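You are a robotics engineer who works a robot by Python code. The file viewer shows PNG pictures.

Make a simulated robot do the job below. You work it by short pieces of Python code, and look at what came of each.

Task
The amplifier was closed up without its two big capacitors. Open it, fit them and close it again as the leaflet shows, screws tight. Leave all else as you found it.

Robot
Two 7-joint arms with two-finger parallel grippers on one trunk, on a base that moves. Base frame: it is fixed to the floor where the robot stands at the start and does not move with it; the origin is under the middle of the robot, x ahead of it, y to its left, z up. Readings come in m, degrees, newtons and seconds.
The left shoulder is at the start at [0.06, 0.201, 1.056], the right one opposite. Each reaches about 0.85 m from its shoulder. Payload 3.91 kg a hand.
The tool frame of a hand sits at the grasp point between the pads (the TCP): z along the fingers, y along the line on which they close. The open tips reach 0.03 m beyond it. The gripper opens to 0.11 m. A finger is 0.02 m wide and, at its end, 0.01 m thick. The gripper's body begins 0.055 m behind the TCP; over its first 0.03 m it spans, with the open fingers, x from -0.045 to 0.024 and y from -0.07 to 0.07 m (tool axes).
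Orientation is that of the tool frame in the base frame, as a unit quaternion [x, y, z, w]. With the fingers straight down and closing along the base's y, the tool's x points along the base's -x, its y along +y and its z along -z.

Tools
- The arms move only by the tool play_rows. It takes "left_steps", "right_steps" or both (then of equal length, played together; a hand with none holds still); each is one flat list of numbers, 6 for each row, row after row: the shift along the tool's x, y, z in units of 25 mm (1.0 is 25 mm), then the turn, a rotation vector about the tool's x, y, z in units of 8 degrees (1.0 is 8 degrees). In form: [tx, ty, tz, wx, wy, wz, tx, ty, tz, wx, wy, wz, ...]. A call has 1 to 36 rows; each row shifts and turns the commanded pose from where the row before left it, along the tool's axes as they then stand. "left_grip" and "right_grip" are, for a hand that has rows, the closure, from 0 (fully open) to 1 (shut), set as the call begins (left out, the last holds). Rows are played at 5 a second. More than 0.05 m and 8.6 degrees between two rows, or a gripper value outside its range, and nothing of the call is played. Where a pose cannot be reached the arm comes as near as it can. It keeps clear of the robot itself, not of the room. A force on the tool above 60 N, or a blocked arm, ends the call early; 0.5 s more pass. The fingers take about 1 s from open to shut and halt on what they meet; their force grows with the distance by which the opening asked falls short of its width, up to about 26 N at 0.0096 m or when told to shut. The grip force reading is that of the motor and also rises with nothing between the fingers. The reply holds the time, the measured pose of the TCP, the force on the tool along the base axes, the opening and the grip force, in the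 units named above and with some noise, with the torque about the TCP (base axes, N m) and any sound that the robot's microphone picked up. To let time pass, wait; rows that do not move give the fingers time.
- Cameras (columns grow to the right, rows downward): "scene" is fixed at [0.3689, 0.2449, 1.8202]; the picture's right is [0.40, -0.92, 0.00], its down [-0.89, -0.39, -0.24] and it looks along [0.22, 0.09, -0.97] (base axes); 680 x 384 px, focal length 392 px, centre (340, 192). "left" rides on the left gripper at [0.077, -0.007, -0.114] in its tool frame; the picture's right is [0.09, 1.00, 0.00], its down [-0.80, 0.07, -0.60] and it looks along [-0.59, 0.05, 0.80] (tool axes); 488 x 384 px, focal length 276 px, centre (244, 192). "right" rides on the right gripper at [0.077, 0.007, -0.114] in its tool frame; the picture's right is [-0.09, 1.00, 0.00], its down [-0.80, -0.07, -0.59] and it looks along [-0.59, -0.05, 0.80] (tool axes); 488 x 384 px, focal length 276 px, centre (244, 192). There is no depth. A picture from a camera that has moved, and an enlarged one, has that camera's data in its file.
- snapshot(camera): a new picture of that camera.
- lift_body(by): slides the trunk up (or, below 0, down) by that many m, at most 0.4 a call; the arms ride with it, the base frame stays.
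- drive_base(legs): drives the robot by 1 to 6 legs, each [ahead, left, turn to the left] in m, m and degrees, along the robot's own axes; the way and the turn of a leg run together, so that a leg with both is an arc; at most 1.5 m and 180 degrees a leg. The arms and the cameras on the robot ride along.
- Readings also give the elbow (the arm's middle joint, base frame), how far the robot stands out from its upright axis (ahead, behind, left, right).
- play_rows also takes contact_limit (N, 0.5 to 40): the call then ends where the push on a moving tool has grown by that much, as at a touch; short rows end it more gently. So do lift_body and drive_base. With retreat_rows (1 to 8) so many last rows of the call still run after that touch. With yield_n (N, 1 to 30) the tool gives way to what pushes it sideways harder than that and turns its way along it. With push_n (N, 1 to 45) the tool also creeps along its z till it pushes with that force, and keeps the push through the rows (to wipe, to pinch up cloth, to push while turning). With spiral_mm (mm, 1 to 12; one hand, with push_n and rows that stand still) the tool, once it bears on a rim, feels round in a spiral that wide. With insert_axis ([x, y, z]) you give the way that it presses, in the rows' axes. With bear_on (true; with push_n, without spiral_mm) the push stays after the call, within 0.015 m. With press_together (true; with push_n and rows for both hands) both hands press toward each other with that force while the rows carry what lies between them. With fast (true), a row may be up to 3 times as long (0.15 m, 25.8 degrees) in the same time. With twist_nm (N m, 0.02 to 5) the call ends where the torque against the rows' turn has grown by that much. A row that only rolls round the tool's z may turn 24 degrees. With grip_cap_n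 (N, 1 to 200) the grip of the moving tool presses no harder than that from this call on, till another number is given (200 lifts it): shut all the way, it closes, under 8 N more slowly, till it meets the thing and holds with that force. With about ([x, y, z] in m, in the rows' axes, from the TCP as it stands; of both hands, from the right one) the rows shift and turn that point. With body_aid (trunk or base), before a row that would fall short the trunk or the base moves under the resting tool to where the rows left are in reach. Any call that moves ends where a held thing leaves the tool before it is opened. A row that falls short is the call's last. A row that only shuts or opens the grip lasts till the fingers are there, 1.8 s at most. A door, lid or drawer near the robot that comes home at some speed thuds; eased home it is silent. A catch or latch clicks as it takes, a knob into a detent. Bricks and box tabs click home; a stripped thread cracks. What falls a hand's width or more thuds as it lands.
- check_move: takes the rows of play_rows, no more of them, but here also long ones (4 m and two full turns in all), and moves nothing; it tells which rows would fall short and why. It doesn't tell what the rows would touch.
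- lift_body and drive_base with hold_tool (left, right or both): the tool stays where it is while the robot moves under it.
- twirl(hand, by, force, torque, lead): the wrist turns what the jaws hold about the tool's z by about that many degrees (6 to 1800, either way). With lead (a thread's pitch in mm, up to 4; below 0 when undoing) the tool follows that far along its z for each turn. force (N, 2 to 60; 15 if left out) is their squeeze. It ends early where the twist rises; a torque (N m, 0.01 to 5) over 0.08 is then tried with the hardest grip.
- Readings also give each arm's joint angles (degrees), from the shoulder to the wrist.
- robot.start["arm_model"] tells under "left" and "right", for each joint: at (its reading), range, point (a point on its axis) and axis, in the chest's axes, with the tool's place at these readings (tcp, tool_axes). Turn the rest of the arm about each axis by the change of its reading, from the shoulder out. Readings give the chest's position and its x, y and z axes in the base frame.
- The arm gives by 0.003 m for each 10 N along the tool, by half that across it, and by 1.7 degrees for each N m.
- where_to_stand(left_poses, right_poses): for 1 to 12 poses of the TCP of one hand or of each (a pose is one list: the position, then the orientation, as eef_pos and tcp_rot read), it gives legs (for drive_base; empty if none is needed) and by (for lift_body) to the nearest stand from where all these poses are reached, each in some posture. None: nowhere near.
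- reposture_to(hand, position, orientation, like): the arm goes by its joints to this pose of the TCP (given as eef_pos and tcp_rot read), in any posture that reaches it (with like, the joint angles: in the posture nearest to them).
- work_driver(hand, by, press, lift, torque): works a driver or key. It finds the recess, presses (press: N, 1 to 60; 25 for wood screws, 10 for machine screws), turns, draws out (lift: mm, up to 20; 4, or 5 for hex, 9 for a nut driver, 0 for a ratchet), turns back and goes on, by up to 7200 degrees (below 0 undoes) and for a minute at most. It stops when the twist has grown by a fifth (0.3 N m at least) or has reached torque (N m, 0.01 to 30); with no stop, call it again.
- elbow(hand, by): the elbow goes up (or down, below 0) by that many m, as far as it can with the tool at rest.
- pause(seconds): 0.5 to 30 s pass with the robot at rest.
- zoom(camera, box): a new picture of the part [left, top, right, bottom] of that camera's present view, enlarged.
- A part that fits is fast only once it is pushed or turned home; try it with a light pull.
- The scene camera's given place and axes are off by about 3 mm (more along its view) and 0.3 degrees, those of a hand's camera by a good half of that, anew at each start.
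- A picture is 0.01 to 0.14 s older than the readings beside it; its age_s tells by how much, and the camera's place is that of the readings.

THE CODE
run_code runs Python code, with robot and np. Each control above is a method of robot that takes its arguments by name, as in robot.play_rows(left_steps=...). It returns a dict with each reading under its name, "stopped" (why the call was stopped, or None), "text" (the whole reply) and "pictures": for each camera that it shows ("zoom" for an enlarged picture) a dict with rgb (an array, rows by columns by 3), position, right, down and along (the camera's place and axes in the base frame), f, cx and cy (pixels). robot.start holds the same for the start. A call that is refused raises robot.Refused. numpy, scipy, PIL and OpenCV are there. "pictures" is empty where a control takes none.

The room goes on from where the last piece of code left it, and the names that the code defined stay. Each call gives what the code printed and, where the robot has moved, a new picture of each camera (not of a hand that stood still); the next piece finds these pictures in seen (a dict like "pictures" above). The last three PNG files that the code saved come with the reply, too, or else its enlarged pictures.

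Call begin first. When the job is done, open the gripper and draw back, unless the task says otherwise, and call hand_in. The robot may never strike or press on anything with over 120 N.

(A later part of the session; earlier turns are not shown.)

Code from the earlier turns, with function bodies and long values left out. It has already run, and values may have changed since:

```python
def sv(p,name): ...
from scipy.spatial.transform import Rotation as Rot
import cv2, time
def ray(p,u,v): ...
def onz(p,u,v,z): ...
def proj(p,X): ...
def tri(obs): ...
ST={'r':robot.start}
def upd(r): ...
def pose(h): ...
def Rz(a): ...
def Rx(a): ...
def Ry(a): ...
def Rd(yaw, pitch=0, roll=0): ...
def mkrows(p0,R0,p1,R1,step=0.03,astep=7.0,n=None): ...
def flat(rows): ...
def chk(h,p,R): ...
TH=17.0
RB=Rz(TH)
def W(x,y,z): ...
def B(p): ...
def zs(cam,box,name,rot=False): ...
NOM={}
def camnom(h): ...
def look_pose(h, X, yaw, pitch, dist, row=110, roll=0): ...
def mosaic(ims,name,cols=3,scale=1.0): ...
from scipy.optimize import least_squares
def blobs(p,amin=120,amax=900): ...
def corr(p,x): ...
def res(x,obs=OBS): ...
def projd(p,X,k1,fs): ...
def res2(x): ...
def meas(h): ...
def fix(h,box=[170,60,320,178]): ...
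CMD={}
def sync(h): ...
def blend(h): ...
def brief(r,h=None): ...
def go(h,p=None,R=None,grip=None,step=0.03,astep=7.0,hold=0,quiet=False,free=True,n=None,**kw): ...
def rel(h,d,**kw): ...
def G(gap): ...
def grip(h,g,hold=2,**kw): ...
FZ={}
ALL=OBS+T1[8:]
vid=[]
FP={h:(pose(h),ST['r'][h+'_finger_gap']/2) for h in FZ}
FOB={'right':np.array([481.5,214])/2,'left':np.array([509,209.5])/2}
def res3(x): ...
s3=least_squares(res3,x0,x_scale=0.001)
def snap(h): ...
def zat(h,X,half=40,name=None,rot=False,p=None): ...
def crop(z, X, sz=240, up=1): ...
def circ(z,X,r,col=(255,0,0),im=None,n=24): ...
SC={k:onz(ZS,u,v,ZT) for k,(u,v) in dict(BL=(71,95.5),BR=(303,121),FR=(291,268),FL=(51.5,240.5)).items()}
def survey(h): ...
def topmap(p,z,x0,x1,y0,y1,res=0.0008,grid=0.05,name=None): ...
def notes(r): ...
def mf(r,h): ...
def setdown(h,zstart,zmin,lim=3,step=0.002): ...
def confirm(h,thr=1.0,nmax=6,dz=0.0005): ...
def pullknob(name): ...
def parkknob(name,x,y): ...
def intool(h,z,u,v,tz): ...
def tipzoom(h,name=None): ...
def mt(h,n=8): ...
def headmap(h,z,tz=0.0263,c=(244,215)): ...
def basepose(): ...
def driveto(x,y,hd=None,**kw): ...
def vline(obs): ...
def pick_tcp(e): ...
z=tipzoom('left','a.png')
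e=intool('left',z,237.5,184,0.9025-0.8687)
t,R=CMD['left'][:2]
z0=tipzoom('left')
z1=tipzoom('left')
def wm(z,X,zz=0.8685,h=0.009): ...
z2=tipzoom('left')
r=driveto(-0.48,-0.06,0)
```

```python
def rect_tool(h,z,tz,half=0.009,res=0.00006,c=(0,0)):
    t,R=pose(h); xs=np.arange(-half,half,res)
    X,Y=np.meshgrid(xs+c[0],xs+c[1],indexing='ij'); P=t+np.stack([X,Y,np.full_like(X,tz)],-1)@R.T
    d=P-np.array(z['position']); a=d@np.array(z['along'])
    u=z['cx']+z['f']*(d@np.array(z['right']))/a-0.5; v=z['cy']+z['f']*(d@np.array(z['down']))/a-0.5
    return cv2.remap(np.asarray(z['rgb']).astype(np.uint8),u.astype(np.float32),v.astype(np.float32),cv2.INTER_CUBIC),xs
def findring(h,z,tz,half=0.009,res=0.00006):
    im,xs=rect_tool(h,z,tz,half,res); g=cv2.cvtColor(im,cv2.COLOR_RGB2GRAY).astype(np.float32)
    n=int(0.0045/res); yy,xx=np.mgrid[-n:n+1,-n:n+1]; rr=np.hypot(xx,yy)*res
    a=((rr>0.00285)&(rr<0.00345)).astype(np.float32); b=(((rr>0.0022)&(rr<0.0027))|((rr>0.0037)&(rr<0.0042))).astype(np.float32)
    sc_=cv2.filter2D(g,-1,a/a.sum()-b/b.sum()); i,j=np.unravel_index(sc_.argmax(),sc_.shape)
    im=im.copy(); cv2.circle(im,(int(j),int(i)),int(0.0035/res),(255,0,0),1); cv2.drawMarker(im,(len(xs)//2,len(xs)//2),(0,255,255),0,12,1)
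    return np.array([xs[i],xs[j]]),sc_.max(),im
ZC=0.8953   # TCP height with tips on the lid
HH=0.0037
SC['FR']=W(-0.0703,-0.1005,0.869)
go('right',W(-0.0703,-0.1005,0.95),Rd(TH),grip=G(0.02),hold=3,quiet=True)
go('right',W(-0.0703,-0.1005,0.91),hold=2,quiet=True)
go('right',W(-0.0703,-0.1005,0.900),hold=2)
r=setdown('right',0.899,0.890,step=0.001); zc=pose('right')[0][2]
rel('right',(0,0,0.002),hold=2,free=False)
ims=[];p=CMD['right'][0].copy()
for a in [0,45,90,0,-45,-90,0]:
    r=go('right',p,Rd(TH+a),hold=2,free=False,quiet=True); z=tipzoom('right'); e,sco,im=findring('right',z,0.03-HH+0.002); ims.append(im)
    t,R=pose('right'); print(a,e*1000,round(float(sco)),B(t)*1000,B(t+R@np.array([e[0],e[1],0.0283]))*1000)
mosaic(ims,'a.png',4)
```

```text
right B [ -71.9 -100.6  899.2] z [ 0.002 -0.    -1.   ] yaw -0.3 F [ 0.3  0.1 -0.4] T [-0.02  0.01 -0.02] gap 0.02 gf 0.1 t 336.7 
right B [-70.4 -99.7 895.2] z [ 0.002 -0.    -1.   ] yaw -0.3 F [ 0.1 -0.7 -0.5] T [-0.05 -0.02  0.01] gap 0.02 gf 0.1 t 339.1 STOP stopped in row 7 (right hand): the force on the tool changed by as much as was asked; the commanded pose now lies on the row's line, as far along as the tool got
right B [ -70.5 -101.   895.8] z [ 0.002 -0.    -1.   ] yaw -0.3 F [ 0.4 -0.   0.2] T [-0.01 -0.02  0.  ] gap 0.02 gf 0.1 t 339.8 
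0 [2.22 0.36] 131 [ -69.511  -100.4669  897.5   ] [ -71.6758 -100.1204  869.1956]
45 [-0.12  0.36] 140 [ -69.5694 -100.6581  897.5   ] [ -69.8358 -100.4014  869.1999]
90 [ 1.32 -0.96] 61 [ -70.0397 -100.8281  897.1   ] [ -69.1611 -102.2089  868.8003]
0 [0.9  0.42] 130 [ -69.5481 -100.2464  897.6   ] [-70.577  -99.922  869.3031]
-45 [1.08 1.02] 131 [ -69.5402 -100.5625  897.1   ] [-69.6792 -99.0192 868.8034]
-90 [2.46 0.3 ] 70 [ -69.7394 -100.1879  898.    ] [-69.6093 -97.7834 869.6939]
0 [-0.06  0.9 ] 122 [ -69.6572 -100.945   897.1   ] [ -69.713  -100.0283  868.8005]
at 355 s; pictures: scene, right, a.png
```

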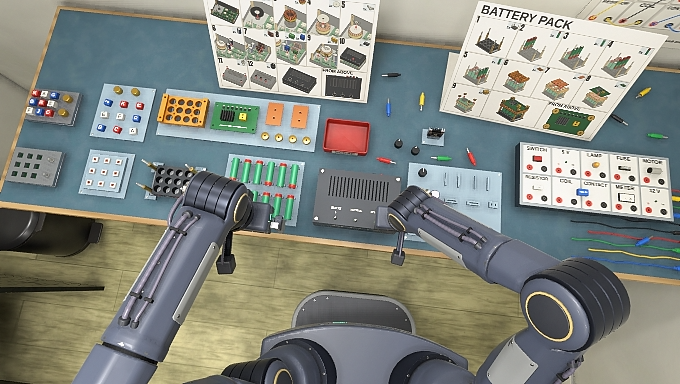

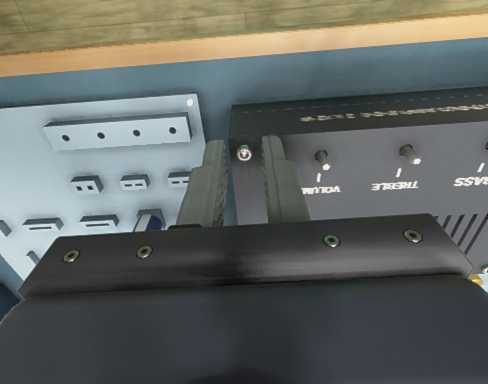

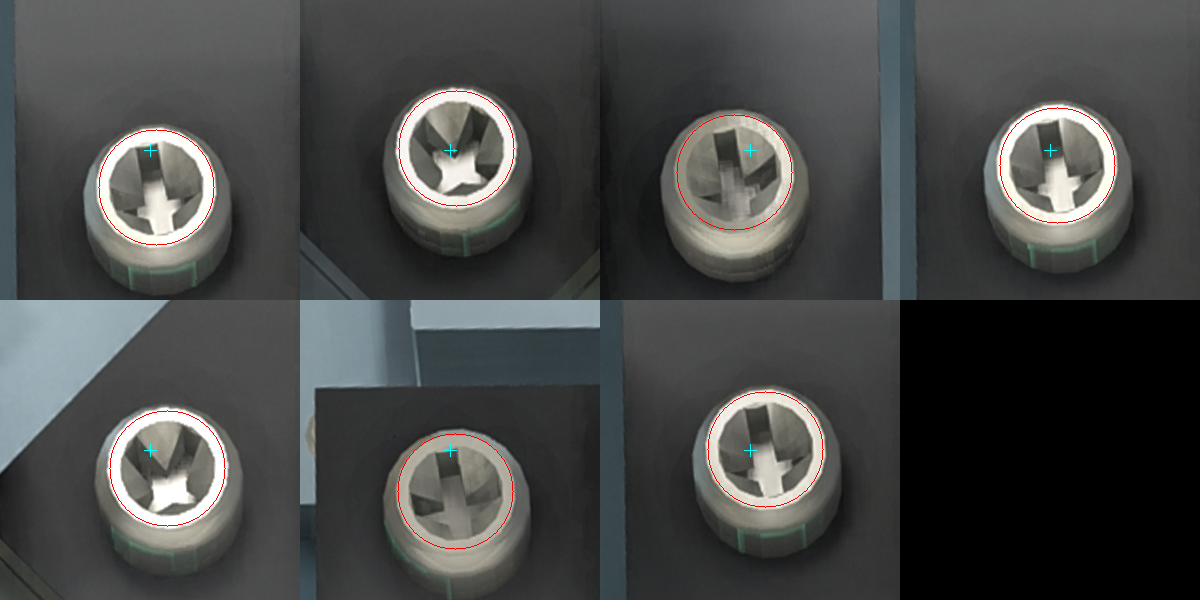

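```python
SAM={'left':[],'right':[]}
for i in range(10):
    d=[0.1*(-1)**i,0.1*(-1)**(i//2),-0.2,0,0,0.3]
    rows=[d,[-a for a in d],[0]*6,[0]*6]
    r=upd(robot.play_rows(right_steps=flat(rows),left_steps=flat(rows)))
    for h in SAM:
        t,R=pose(h)
        for p in (r['pictures'].get(h),robot.snapshot(camera=h)['pictures'][h]):
            if p is None: continue
            C=np.array([p['right'],p['down'],p['along']]).T
            SAM[h].append(np.concatenate([R.T@(np.array(p['position'])-t)*1000,np.degrees(Rot.from_matrix(NOM[h][1].T@R.T@C).as_rotvec())]))
    z=tipzoom('right'); e,sco,im=findring('right',z,0.0283); print(e*1000,B(pose('right')[0])*1000,SAM['right'][-2],SAM['right'][-1])
for h in SAM: print(h,np.mean(SAM[h],0),np.std(SAM[h],0))
```

```text
Traceback (most recent call last):
  File "code54", line 13, in <module>
    z=tipzoom('right'); e,sco,im=findring('right',z,0.0283); print(e*1000,B(pose('right')[0])*1000,SAM['right'][-2],SAM['right'][-1])
                                                                                                   ~~~~~~~~~~~~^^^^
IndexError: list index out of range
at 356 s; pictures: scene, 482_zoom.png
```

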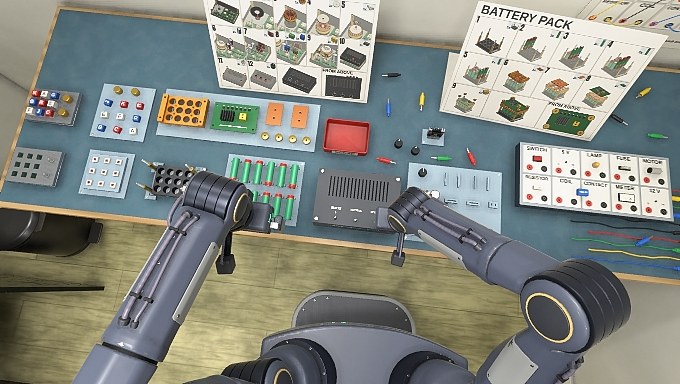

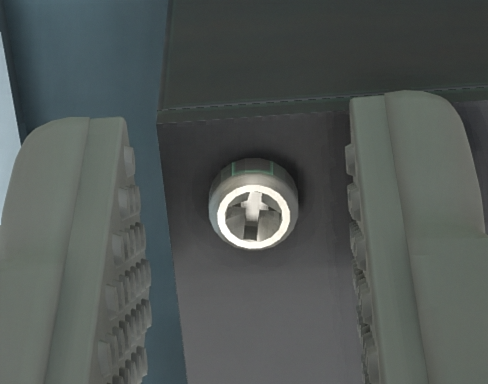

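```python
SAM={'left':[],'right':[]}
for i in range(12):
    d=[0.1*(-1)**i,0.1*(-1)**(i//2),-0.2,0,0,0.3]
    rows=[d,[-a for a in d],[0]*6,[0]*6]
    r=upd(robot.play_rows(right_steps=flat(rows),left_steps=flat(rows)))
    for h in SAM:
        t,R=pose(h); p=robot.snapshot(camera=h)['pictures'][h]
        C=np.array([p['right'],p['down'],p['along']]).T
        SAM[h].append(np.concatenate([R.T@(np.array(p['position'])-t)*1000,np.degrees(Rot.from_matrix(NOM[h][1].T@R.T@C).as_rotvec())]))
    z=tipzoom('right'); e,sco,im=findring('right',z,0.0283); print(e*1000,B(pose('right')[0])*1000,SAM['right'][-1])
for h in SAM: print(h,np.mean(SAM[h],0),np.std(SAM[h],0))
sv(z,'a.png')
```

```text
[-0.9   1.44] [ -70.9375 -100.3445  897.    ] [  76.6319    7.3848 -112.3923    0.0229    0.181     0.0512]
[-0.54  0.96] [ -71.0837 -100.8226  897.2   ] [  77.3836    6.1421 -112.8253    0.0432    0.2528    0.129 ]
[-0.18  2.64] [ -69.6572 -100.945   896.9   ] [  76.77      8.6181 -113.4357    0.0208    0.2339    0.018 ]
[-1.86  1.26] [ -70.8419 -100.3737  895.3   ] [  76.7792    7.8119 -115.3867    0.0826    0.321     0.0627]
[ 1.74 -0.66] [-68.5784 -99.8109 896.9   ] [  78.3049    6.2094 -114.0435    0.1503    0.0063    0.0182]
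[-1.14  1.2 ] [ -71.2457 -100.6685  897.1   ] [  77.3722    7.2056 -114.1366   -0.1321    0.2434    0.0211]
[-1.14  1.08] [ -71.5618 -100.6764  897.4   ] [  77.1708    6.9596 -114.2286   -0.048     0.3369    0.0676]
[ 0.06 -0.78] [-70.1962 -99.63   897.9   ] [  76.6358    5.9648 -113.3263    0.1855    0.0634    0.1076]
[1.32 1.38] [ -69.4208 -101.5401  897.    ] [  76.677     7.4388 -112.4088    0.1594    0.0155   -0.0949]
[ 0.24 -0.36] [-70.5416 -99.7335 896.8   ] [  77.8142    6.599  -114.9367    0.1042    0.0733    0.0566]
[0.12 0.72] [ -71.1129 -100.9182  897.6   ] [  77.4789    7.255  -114.6475    0.1583    0.0297   -0.0765]
[ 0.06 -0.78] [-69.9093 -99.7177 898.    ] [  77.0982    6.2265 -113.7351    0.1009    0.1298    0.0682]
left [  76.5597   -6.7601 -113.4876    0.0729    0.1403   -0.0068] [1.005  0.7903 1.1667 0.0858 0.0765 0.0878]
right [  77.1764    6.9846 -113.7919    0.0707    0.1572    0.0357] [0.5017 0.7592 0.918  0.0904 0.1147 0.0631]
at 367 s; pictures: scene, a.png
```

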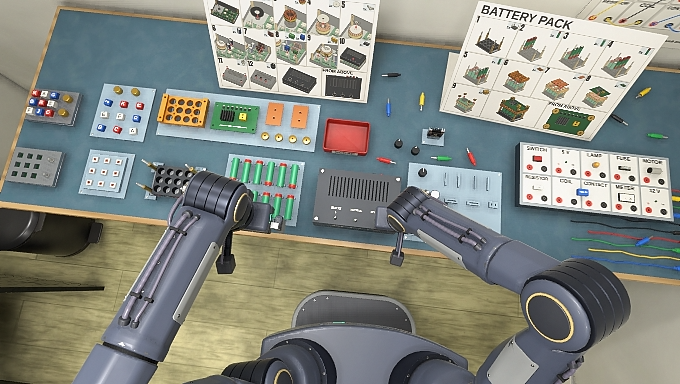

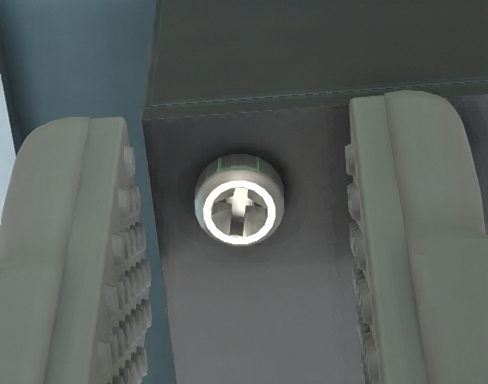

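```python
MN={}
for h,sg in (('left',-1),('right',1)):
    m=np.mean(SAM[h],0); MN[h]=(np.array([0.077,sg*0.007,-0.114]),NOM[h][1]@Rot.from_rotvec(np.radians(m[3:])).as_matrix()); print(MN[h][1])
def tcam0(h,z):
    q=dict(z); c,C=MN[h]; q['position']=c; q['right'],q['down'],q['along']=C[:,0],C[:,1],C[:,2]; return q
def res3(x):
    cx={'left':x[:6],'right':x[6:12]}; L=x[12:24].reshape(-1,3); N=x[25:].reshape(-1,6); dz=x[24]
    cams={}; r=[]
    for (h,p,i,uv),k in zip(ALL,vid):
        if k not in cams: cams[k]=corr(p,cx[h]+N[k])
        r+=list((proj(cams[k],L[i])-uv)/0.3)
    for h in FZ:
        g=FP[h][1]; q=corr(tcam0(h,FZ[h]),cx[h])
        c=0.5*(proj(q,np.array([0.01+dz,g,0.03]))+proj(q,np.array([0.01+dz,-g,0.03])))
        r+=list((c-FOB[h])/1.2)
    r.append(dz/0.0008)
    return np.concatenate([r,x[0:3]/0.0017,x[3:6]/0.003,x[6:9]/0.0017,x[9:12]/0.003,(N[:,:3]/0.0005).ravel(),(N[:,3:]/0.0012).ravel()])
s3=least_squares(res3,s3.x,x_scale=0.001); x=s3.x; print(s3.cost*2)
print(x[:3]*1000,np.degrees(x[3:6]),x[6:9]*1000,np.degrees(x[9:12]),x[24]*1000)
print([B(l)*1000 for l in x[12:24].reshape(-1,3)])
CX={'left':x[:6].copy(),'right':x[6:12].copy()}; HOLES=x[12:24].reshape(-1,3).copy()
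def tcam(h,z): return corr(tcam0(h,z),CX[h])
def intool(h,z,u,v,tz):
    o,d=ray(tcam(h,z),u,v); return o+d*(tz-o[2])/d[2]
def rect_tool(h,z,tz,half=0.009,res=0.00006,c=(0,0)):
    z=tcam(h,z); xs=np.arange(-half,half,res)
    X,Y=np.meshgrid(xs+c[0],xs+c[1],indexing='ij'); P=np.stack([X,Y,np.full_like(X,tz)],-1)
    d=P-np.array(z['position']); a=d@np.array(z['along'])
    u=z['cx']+z['f']*(d@np.array(z['right']))/a-0.5; v=z['cy']+z['f']*(d@np.array(z['down']))/a-0.5
    return cv2.remap(np.asarray(z['rgb']).astype(np.uint8),u.astype(np.float32),v.astype(np.float32),cv2.INTER_CUBIC),xs
ims=[];p=CMD['right'][0].copy();E=[]
for a in [0,45,90,135,90,45,0,-45,-90,-135,-90,-45,0]:
    r=go('right',p,Rd(TH+a),hold=2,free=False,quiet=True); z=tipzoom('right'); e,sco,im=findring('right',z,0.0283); ims.append(im)
    print(a,e*1000,round(float(sco)),B(pose('right')[0])*1000); E.append((a,*e))
E=np.array(E); A=[];b=[]
for a,ex,ey in E:
    M=(RB.T@Rd(TH+a)).T[:2,:2]; A.append(np.hstack([np.eye(2),M])); b+= [ex,ey]
sol=np.linalg.lstsq(np.vstack(A),np.array(b),rcond=None)[0]; print('cam bias',sol[:2]*1000,'screw offset',sol[2:]*1000,'res',np.std(np.vstack(A)@sol-b)*1000)
mosaic(ims,'a.png',5,0.7)
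```

```text
[[ 0.0888 -0.8015 -0.5914]
 [ 0.9961  0.0714  0.0526]
 [-0.     -0.5937  0.8047]]
[[-0.087  -0.8012 -0.592 ]
 [ 0.9962 -0.0708 -0.0506]
 [-0.0015 -0.5943  0.8042]]
101.21016514173284
[-0.5571 -0.5217  0.5022] [ 0.0949 -0.1117 -0.1167] [-0.8531 -1.0018 -1.6569] [-0.0774  0.0718  0.0463] -0.0299074538913592
[array([ -65.8702, -155.6294,  814.1253]), array([ -66.1357, -183.7427,  814.174 ]), array([ -66.3943, -211.8279,  814.2178]), array([ -66.642 , -239.8954,  814.2343])]
0 [-0.6 -0.6] 131 [-69.9093 -99.7177 897.8   ]
45 [-0.24 -0.48] 141 [ -69.3995 -101.1284  896.6   ]
90 [ 0.18 -0.66] 60 [ -69.3039 -101.1576  896.6   ]
135 [ 0.36 -0.66] 61 [ -69.1498 -100.9956  896.8   ]
90 [0.18 0.12] 67 [ -68.8629 -101.0833  896.6   ]
45 [-0.12  0.12] 121 [ -69.2588 -101.6942  897.1   ]
0 [ 0.06 -0.42] 128 [ -69.6572 -100.945   897.5   ]
-45 [-0.18  1.02] 137 [ -71.0624 -100.4108  896.8   ]
-90 [0.3  0.78] 62 [ -70.3187 -101.0565  897.4   ]
-135 [-0.    0.36] 27 [ -69.9733 -100.953   897.3   ]
-90 [-0.06  1.44] 63 [ -70.879  -100.1532  897.3   ]
-45 [0.84 0.12] 140 [ -70.0318 -101.1442  898.2   ]
0 [-0.06  0.9 ] 125 [ -70.4277 -101.7552  898.4   ]
cam bias [0.2104 0.1481] screw offset [0.4703 0.0259] res 0.43428672492856607
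at 391 s; pictures: scene, a.png
```

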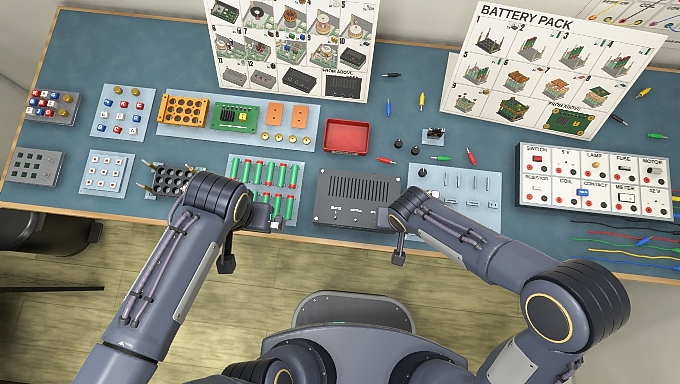

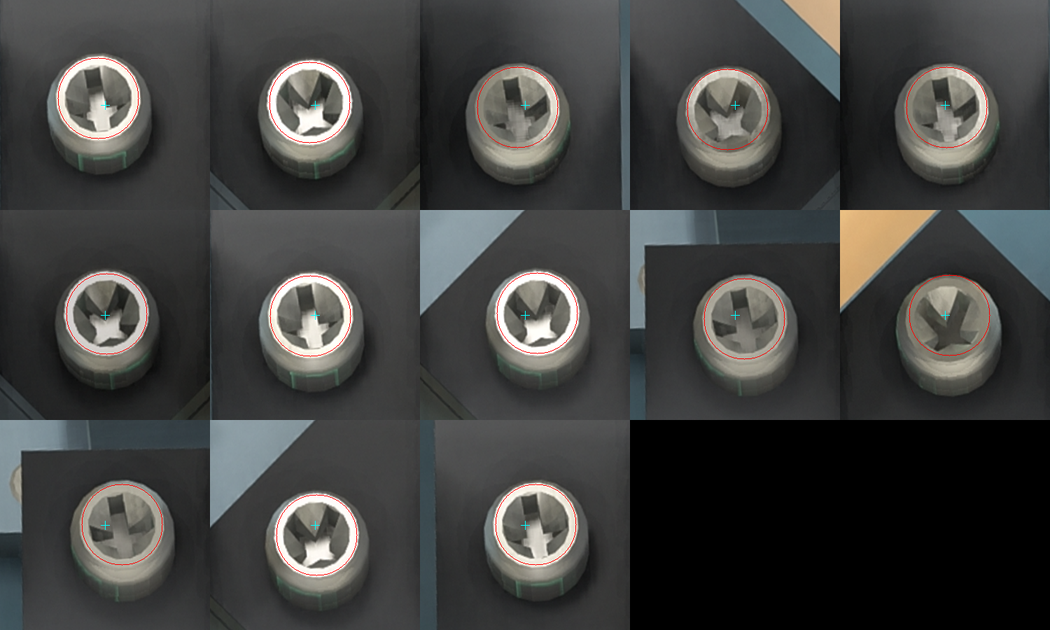

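```python
SC['FR']=W(*(B(p)[:2]+sol[2:]),0.869); print(B(SC['FR']))
go('left',W(-0.135,0.03,0.935),Rd(TH-75,47),quiet=True,hold=2)
go('right',[*SC['FR'][:2],0.897],Rd(TH),hold=2,free=False,quiet=True)
za=zat('left',SC['FR'],41)
r=setdown('right',0.897,0.890,step=0.001)
r=upd(robot.twirl(hand='right',by=-360,force=60,torque=0.3,lead=-0.8)); brief(r,'right'); notes(r); sync('right')
zb=zat('left',SC['FR'],41); zc=tipzoom('right')
mosaic([np.rot90(za['rgb'],2),np.rot90(zb['rgb'],2),zc],'a.png',3)
```

```text
[-0.0702 -0.1006  0.869 ]
right B [ -70.  -101.   895.6] z [ 0.     0.002 -1.   ] yaw 0.1 F [-0.1 -0.8  2.2] T [-0.01 -0.01  0.  ] gap 0.0199 gf 0.1 t 397.4 STOP stopped in row 6 (right hand): the force on the tool changed by as much as was asked; the commanded pose now lies on the row's line, as far along as the tool got
right B [-70.2 -99.1 896.1] z [-0.008 -0.003 -1.   ] yaw -179.8 F [-0.8  0.2  0.5] T [0.03 0.   0.01] gap 0.0153 gf 0.0 t 420.1 
   | fingers rolled: -360.0
   | strokes: 3
at 420 s; pictures: scene, right, left, a.png
```

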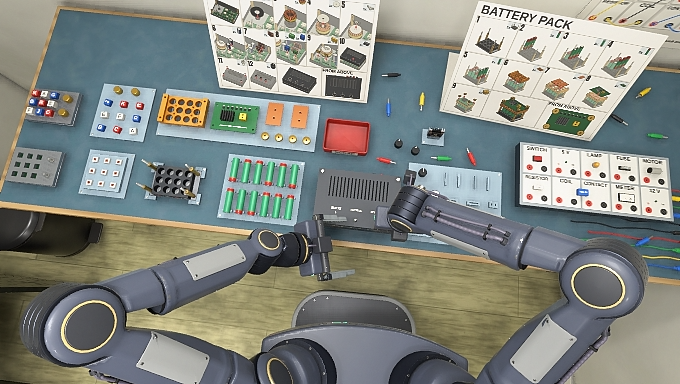

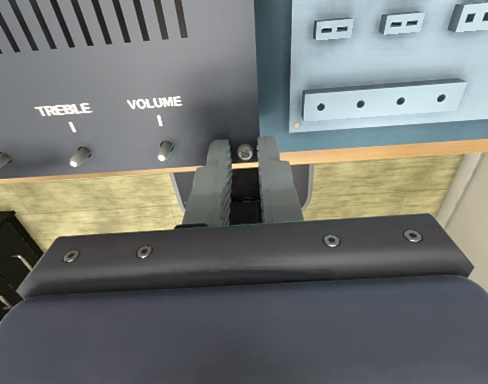

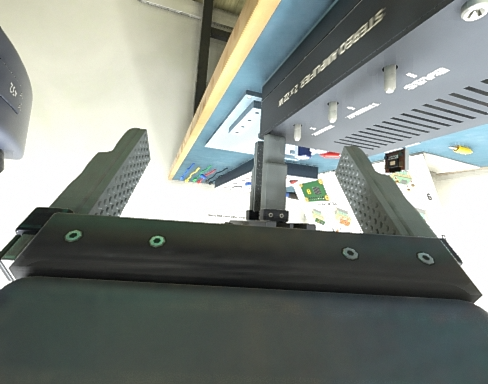

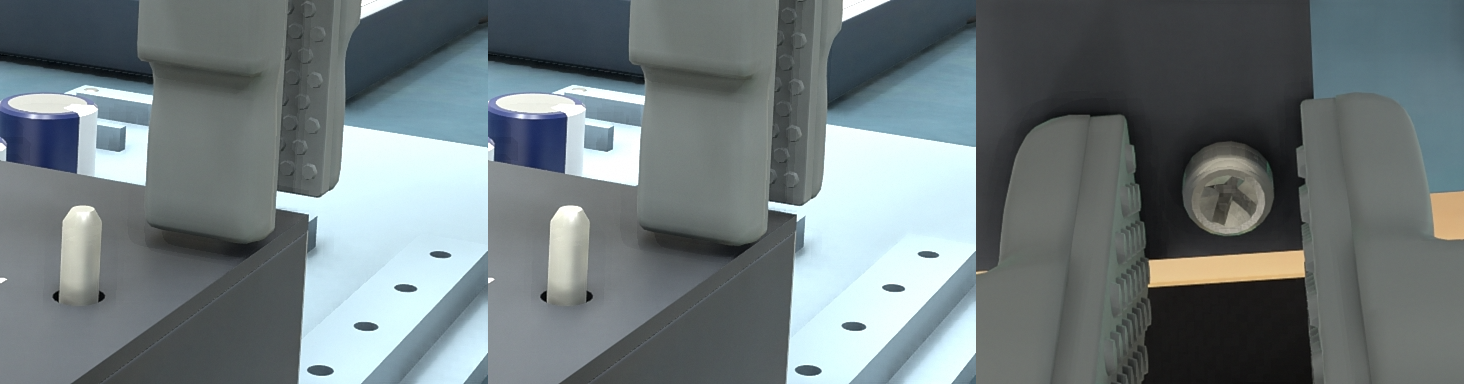

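```python
print(ST['r']['right_joint angles'])
def spin(h,deg,p=None,hold=2,quiet=True):
    # roll about the vertical by deg (positive = anticlockwise from above), in pieces
    n=int(np.ceil(abs(deg)/100)); p0,R0=CMD[h][0].copy(),CMD[h][1].copy()
    for i in range(n):
        r=go(h,p0 if p is None else p,Rz(deg*(i+1)/n)@R0,hold=hold if i==n-1 else 0,free=False,quiet=quiet)
    return r
def yawof(h):
    R=RB.T@CMD[h][1]; return np.degrees(np.arctan2(-R[0,1],R[1,1]))
r=go('right',[*SC['FR'][:2],0.8965],Rd(TH+110),hold=2,free=False); print(r['right_joint angles'])
zb=zat('left',SC['FR'],41,'a.png',True)
```

```text
[2.5, 47.3, 35.6, 107.0, -54.0, 57.8, -113.3]
right B [ -69.2 -102.3  896.3] z [-0.     0.003 -1.   ] yaw 110.0 F [-0.3 -0.7  1. ] T [-0.01 -0.02 -0.02] gap 0.0153 gf 0.0 t 422.9 
[-7.8, 42.8, 21.1, 107.7, -44.1, 50.1, -50.3]
at 423 s; pictures: scene, right, a.png
```

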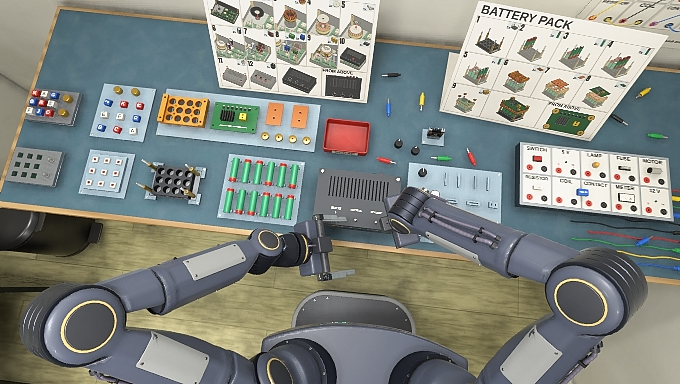

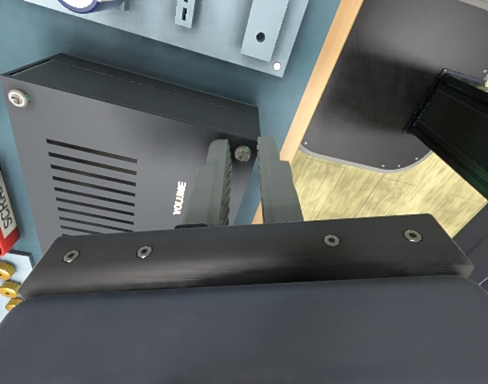

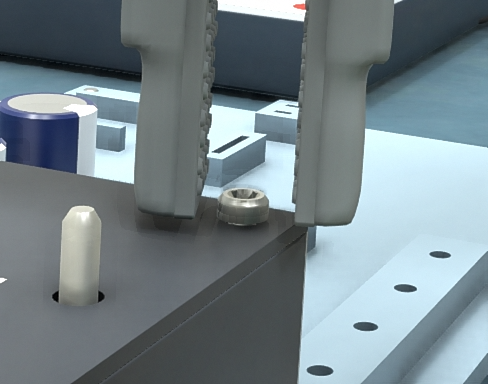

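```python
go('right',[*SC['FR'][:2],0.8958],Rd(TH+20),hold=2,free=False)
r=upd(robot.twirl(hand='right',by=-720,force=60,torque=0.3,lead=-0.8)); brief(r,'right'); notes(r); sync('right'); print(r['right_joint angles'])
zc=zat('left',SC['FR'],41); zd=tipzoom('right')
mosaic([np.rot90(zb['rgb'],2),np.rot90(zc['rgb'],2),zd],'a.png',3)
```

```text
right B [ -70.5 -101.7  895.9] z [-0.     0.002 -1.   ] yaw 19.7 F [ 0.1 -0.1  0.4] T [-0.02 -0.01  0.01] gap 0.0153 gf 0.1 t 426.3 
right B [ -71.6 -101.   897.6] z [ 0.002  0.    -1.   ] yaw -159.4 F [-0.3 -0.  -0.4] T [ 0.01 -0.07  0.02] gap 0.0153 gf 0.0 t 475.1 
   | fingers rolled: -720.0
   | strokes: 5
[1.0, 45.8, 33.2, 107.7, -52.7, 55.8, -134.5]
at 475 s; pictures: scene, right, a.png
```

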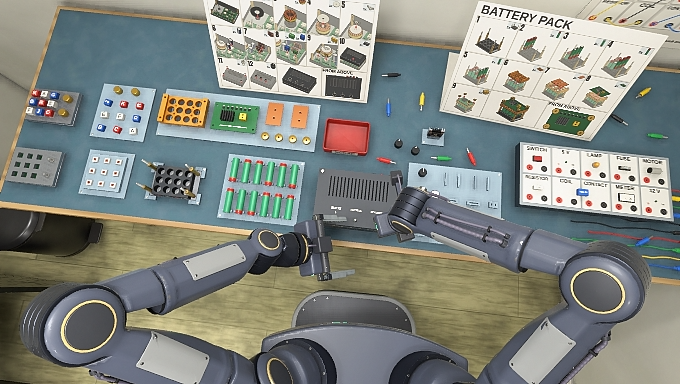

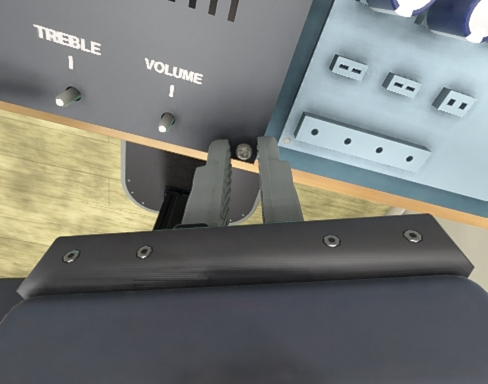

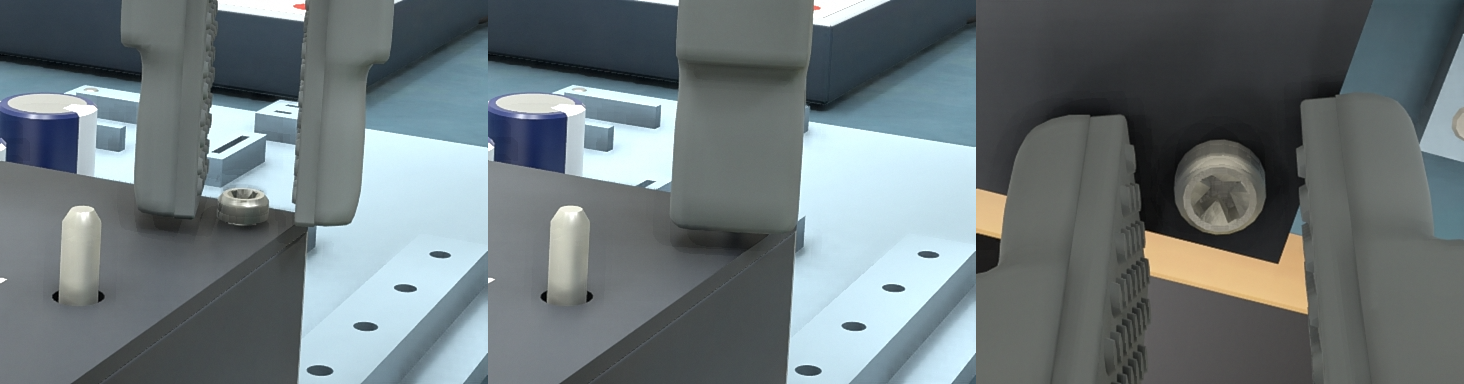

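```python
r=go('right',[*SC['FR'][:2],0.8975],Rd(TH+110),hold=2,free=False)
zc=zat('left',SC['FR'],41)
mosaic([np.rot90(q['rgb'],2)[130:280,160:330] for q in (zb,zc)],'a.png',2,3)
```

```text
right B [ -69.4 -102.   897.7] z [ 0.001  0.001 -1.   ] yaw 110.0 F [ 0.5 -0.6 -0.6] T [ 0.01 -0.04  0.  ] gap 0.0153 gf 0.1 t 478.2
at 478 s; pictures: scene, right, a.png
```

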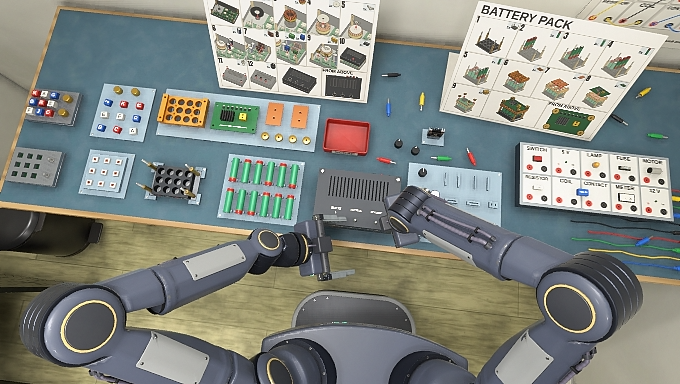

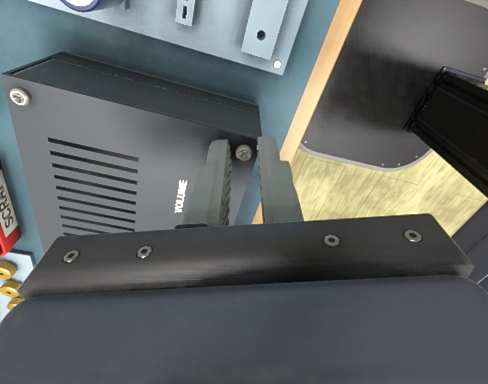

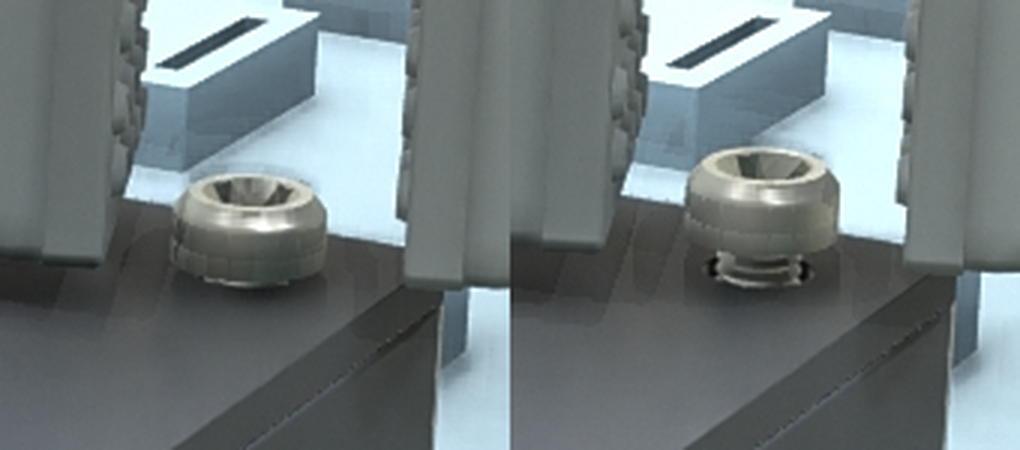

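```python
go('right',[*SC['FR'][:2],0.8973],Rd(TH+20),hold=2,free=False)
r=upd(robot.twirl(hand='right',by=-1800,force=60,torque=0.3,lead=-0.8)); brief(r,'right'); notes(r); sync('right'); print(r['right_joint angles'])
zc=zat('left',SC['FR'],41); zd=tipzoom('right')
mosaic([np.rot90(zc['rgb'],2),zd],'a.png',2)
```

```text
right B [ -68.9 -101.7  898. ] z [-0.     0.008 -1.   ] yaw 20.0 F [-0.2 -1.   0.1] T [-0.02 -0.    0.  ] gap 0.0153 gf 0.2 t 481.3 
right B [-68.7 -99.9 903.9] z [ 0.003 -0.004 -1.   ] yaw -139.4 F [0.6 0.3 0. ] T [-0.01 -0.03  0.03] gap 0.0075 gf 25.7 t 515.8 STOP it has come off its thread and is still held
   | fingers rolled: -560.0
   | strokes: 4
[2.4, 46.0, 36.0, 107.1, -53.4, 58.2, -154.0]
at 516 s; pictures: scene, right, a.png
```

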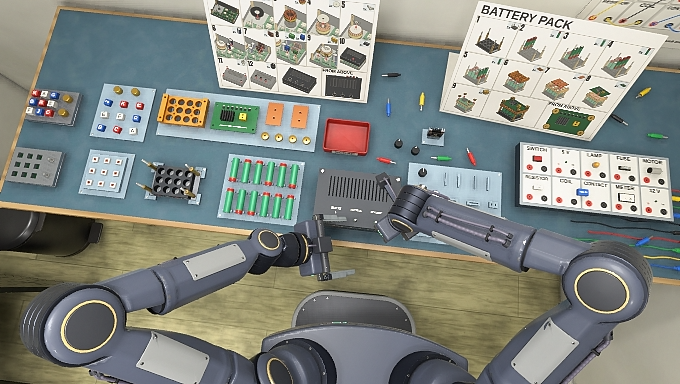

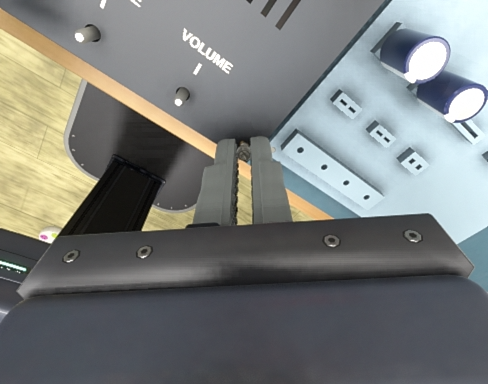

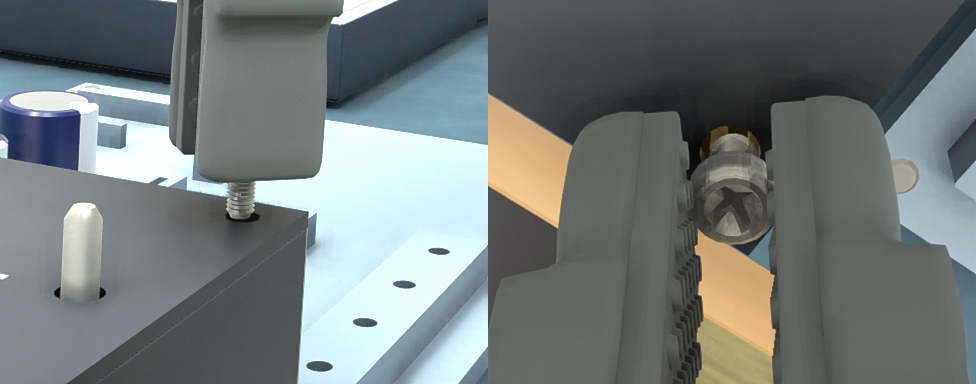

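```python
rel('right',(0,0,0.02),step=0.004,free=False,quiet=True)
def unwind(h,yaw,p=None,hold=2):
    # go to bench yaw the way that keeps the last joint nearest to its middle
    j7=ST['r'][h+'_joint angles'][6]; d=(yaw-yawof(h)+180)%360-180
    sg=-1 if h=='right' else 1     # change of joint 7 per degree of yaw
    d=min([d,d-360,d+360],key=lambda a:abs(j7+sg*a))
    p0=CMD[h][0].copy(); p=p0 if p is None else np.array(p); R0=CMD[h][1].copy(); n=max(1,int(np.ceil(abs(d)/100)))
    for i in range(n):
        r=go(h,p0+(p-p0)*(i+1)/n,Rz(d*(i+1)/n)@R0 if i<n-1 else Rd(TH+yaw),hold=hold if i==n-1 else 0,quiet=True)
    return r
unwind('right',110)
zc=zat('left',CMD['right'][0]-[0,0,0.03],41)
r=unwind('right',20); brief(r,'right')
zd=zat('left',CMD['right'][0]-[0,0,0.03],41)
r=unwind('right',0)
ze=tipzoom('right')
mosaic([np.rot90(zc['rgb'],2),np.rot90(zd['rgb'],2),ze],'a.png',3)
```

```text
right B [ -68.3 -100.8  923.8] z [-0.002  0.002 -1.   ] yaw 20.0 F [-0.4 -0.2  0.3] T [ 0.02 -0.02  0.01] gap 0.0075 gf 25.9 t 524.8
at 526 s; pictures: scene, right, a.png
```

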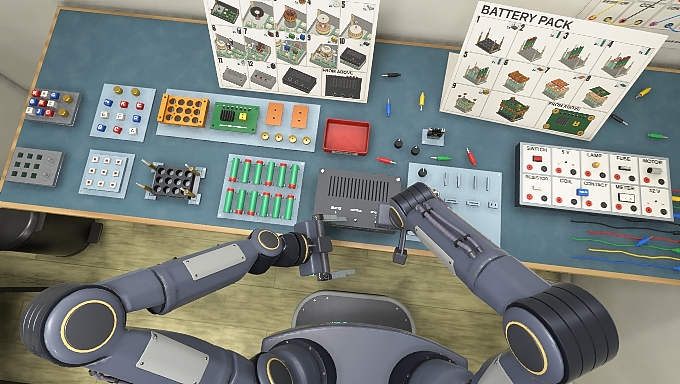

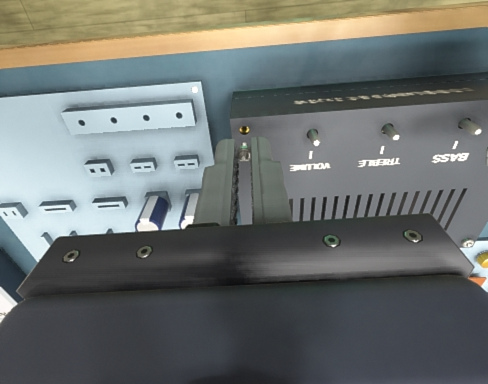

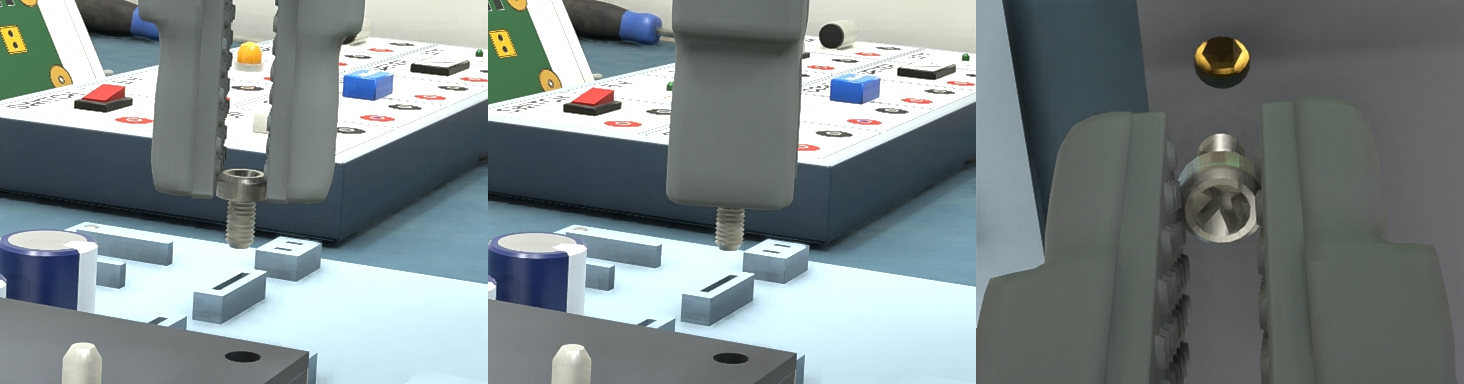

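```python
def findhole(h,z,tz,r=0.00275,half=0.007,res=0.00006):
    im,xs=rect_tool(h,z,tz,half,res); g=cv2.cvtColor(im,cv2.COLOR_RGB2GRAY).astype(np.float32)
    gx=cv2.Sobel(cv2.GaussianBlur(g,(0,0),1.5),cv2.CV_32F,1,0); gy=cv2.Sobel(cv2.GaussianBlur(g,(0,0),1.5),cv2.CV_32F,0,1)
    m=np.hypot(gx,gy); s_=1/(m+25); gx*=s_; gy*=s_
    best=None
    for rad in np.array([0.93,0.965,1,1.035,1.07])*r:
        n=int(rad/res)+4; yy,xx=np.mgrid[-n:n+1,-n:n+1]; rr=np.hypot(xx,yy)+1e-9
        w=np.exp(-0.5*((rr-rad/res)/1.0)**2); w/=w.sum()
        sc_=cv2.filter2D(gx,-1,(w*xx/rr).astype(np.float32))+cv2.filter2D(gy,-1,(w*yy/rr).astype(np.float32))
        i,j=np.unravel_index(sc_.argmax(),sc_.shape)
        if best is None or sc_.max()>best[0]: best=(sc_.max(),i,j,rad)
    sco,i,j,rad=best; im=im.copy(); cv2.circle(im,(int(j),int(i)),int(rad/res),(255,0,0),1); cv2.drawMarker(im,(len(xs)//2,len(xs)//2),(0,255,255),0,12,1)
    return np.array([xs[i],xs[j]]),(round(float(sco),2),round(rad*1000,2)),im
def tz2(h,name=None):
    z=corr(robot.zoom(camera=h,box=[203,108,285,173])['pictures']['zoom'],CX[h])
    if name: sv(z,name)
    return z
ZBAR=0.8165; LT=0.0385
hx=HOLES[0]
go('right',[hx[0],hx[1],0.925],Rd(TH),quiet=True)
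go('right',[hx[0],hx[1],ZBAR+LT+0.010],step=0.015,hold=2)
z=tz2('right'); e,sco,im=findhole('right',z,LT+0.010); print(e*1000,sco)
zl=zat('left',[hx[0],hx[1],0.825],41)
mosaic([z,im,np.rot90(zl['rgb'],2)],'a.png',3)
```

```text
right B [ -66.  -155.8  865.6] z [ 0.002 -0.    -1.   ] yaw 0.1 F [ 0.4 -0.2  0.6] T [0.   0.   0.01] gap 0.0075 gf 25.8 t 528.7 
[1.16 0.5 ] (0.76, np.float64(2.85))
at 529 s; pictures: scene, right, a.png
```

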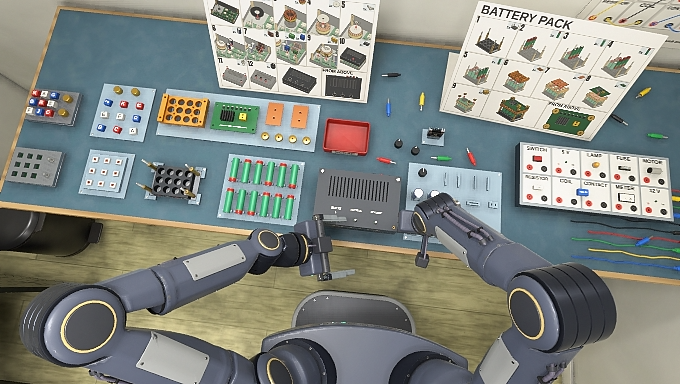

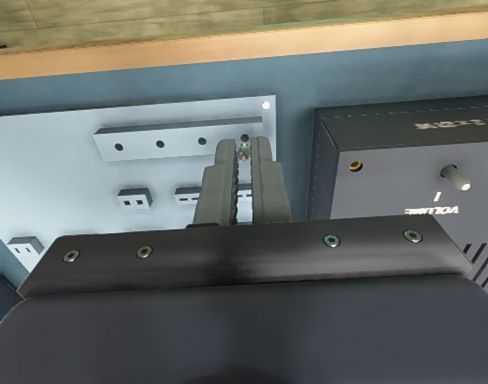

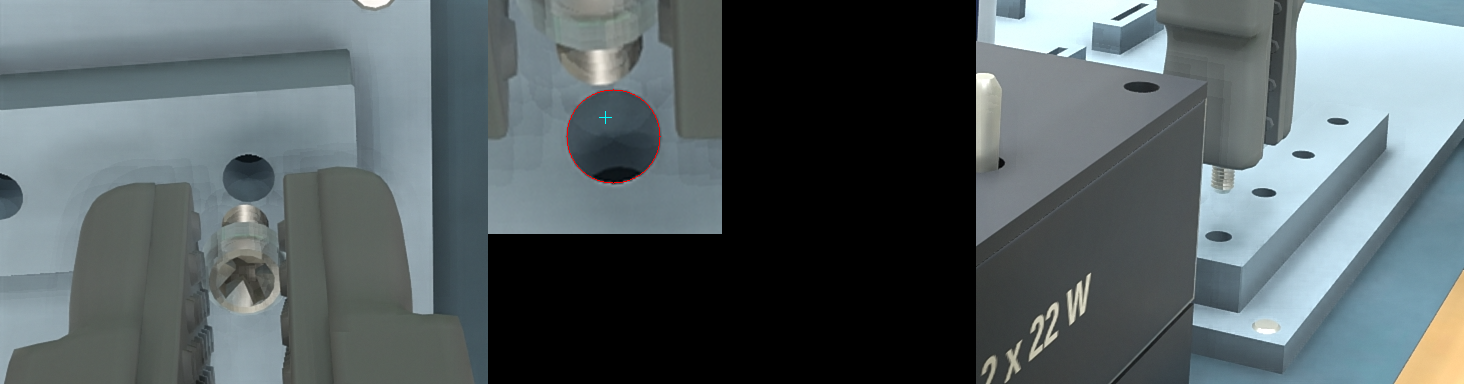

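```python
rel('right',(0,0.0004,0),hold=1,free=False,quiet=True)
r=setdown('right',0.858,0.838,step=0.001)
z=tz2('right'); zl=zat('left',[hx[0],hx[1],0.825],41)
mosaic([z,np.rot90(zl['rgb'],2)],'a.png',2)
```

```text
right B [ -65.8 -154.9  847.6] z [ 0.002 -0.    -1.   ] yaw 0.2 F [0.3 1.  0.7] T [0.02 0.02 0.  ] gap 0.0075 gf 25.9 t 533.3 STOP stopped in row 14 (right hand): the force on the tool changed by as much as was asked; the commanded pose now lies on the row's line, as far along as the tool got
at 533 s; pictures: scene, right, a.png
```

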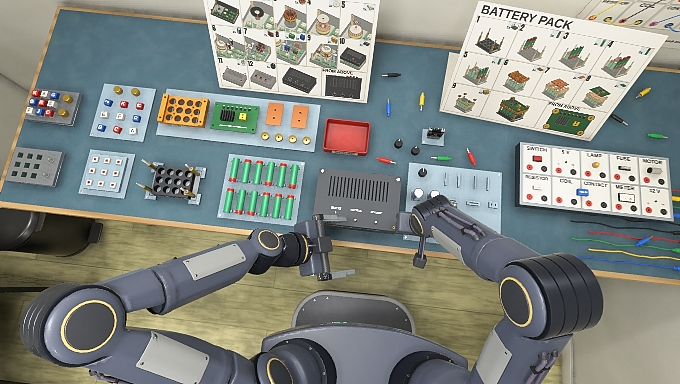

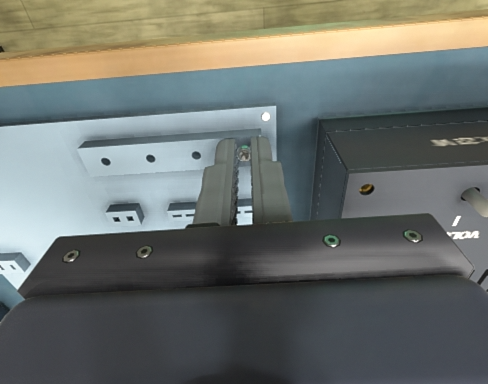

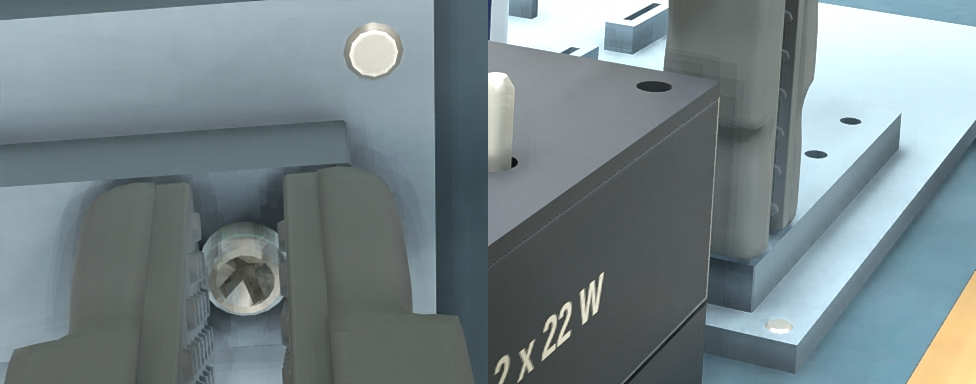

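```python
HP={0:CMD['right'][0].copy()}
grip('right',G(0.016),hold=3,quiet=True)
rel('right',(0,0,0.015),step=0.005,hold=1,quiet=True)
z=tz2('right'); zl=zat('left',[hx[0],hx[1],0.825],41)
mosaic([z,np.rot90(zl['rgb'],2)],'a.png',2)
rel('right',(0,0,0.07),quiet=True)
def centre_on_screw(h,X,yaw=0,gap=0.018):
    go(h,[X[0],X[1],0.93],Rd(TH+yaw),grip=G(gap),hold=1,quiet=True)
    go(h,[X[0],X[1],0.904],step=0.01,hold=2,quiet=True)
    z=tipzoom(h); e,sco,im1=findring(h,z,0.904-0.869); e=e-0.0002; print('hover',e*1000,round(float(sco)))
    t,R=CMD[h][:2]; go(h,t+R@np.array([e[0],e[1],0]),hold=1,free=False,quiet=True)
    r=setdown(h,0.899,0.890,step=0.001)
    z=tipzoom(h); e,sco,im2=findring(h,z,0.0263); e=e-0.0002; print('down',e*1000,round(float(sco)))
    t,R=CMD[h][:2]
    if np.linalg.norm(e)>0.0005: go(h,t+R@np.array([e[0],e[1],0]),hold=1,free=False,quiet=True)
    return im1,im2
ims=centre_on_screw('right',SC['BR'],20); mosaic(ims,'b.png',2); print(B(CMD['right'][0])*1000)
```

```text
hover [1.54 0.16] 49
right B [  52.2 -102.8  893.7] z [ 0.    -0.004 -1.   ] yaw 19.8 F [-0.6  0.6  0.4] T [-0.01  0.01  0.02] gap 0.0185 gf 0.0 t 542.6 STOP stopped in row 7 (right hand): the force on the tool changed by as much as was asked; the commanded pose now lies on the row's line, as far along as the tool got
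down [-0.56  0.28] 71
[  51.6258 -101.4816  893.699 ]
at 543 s; pictures: scene, right, a.png, b.png
```

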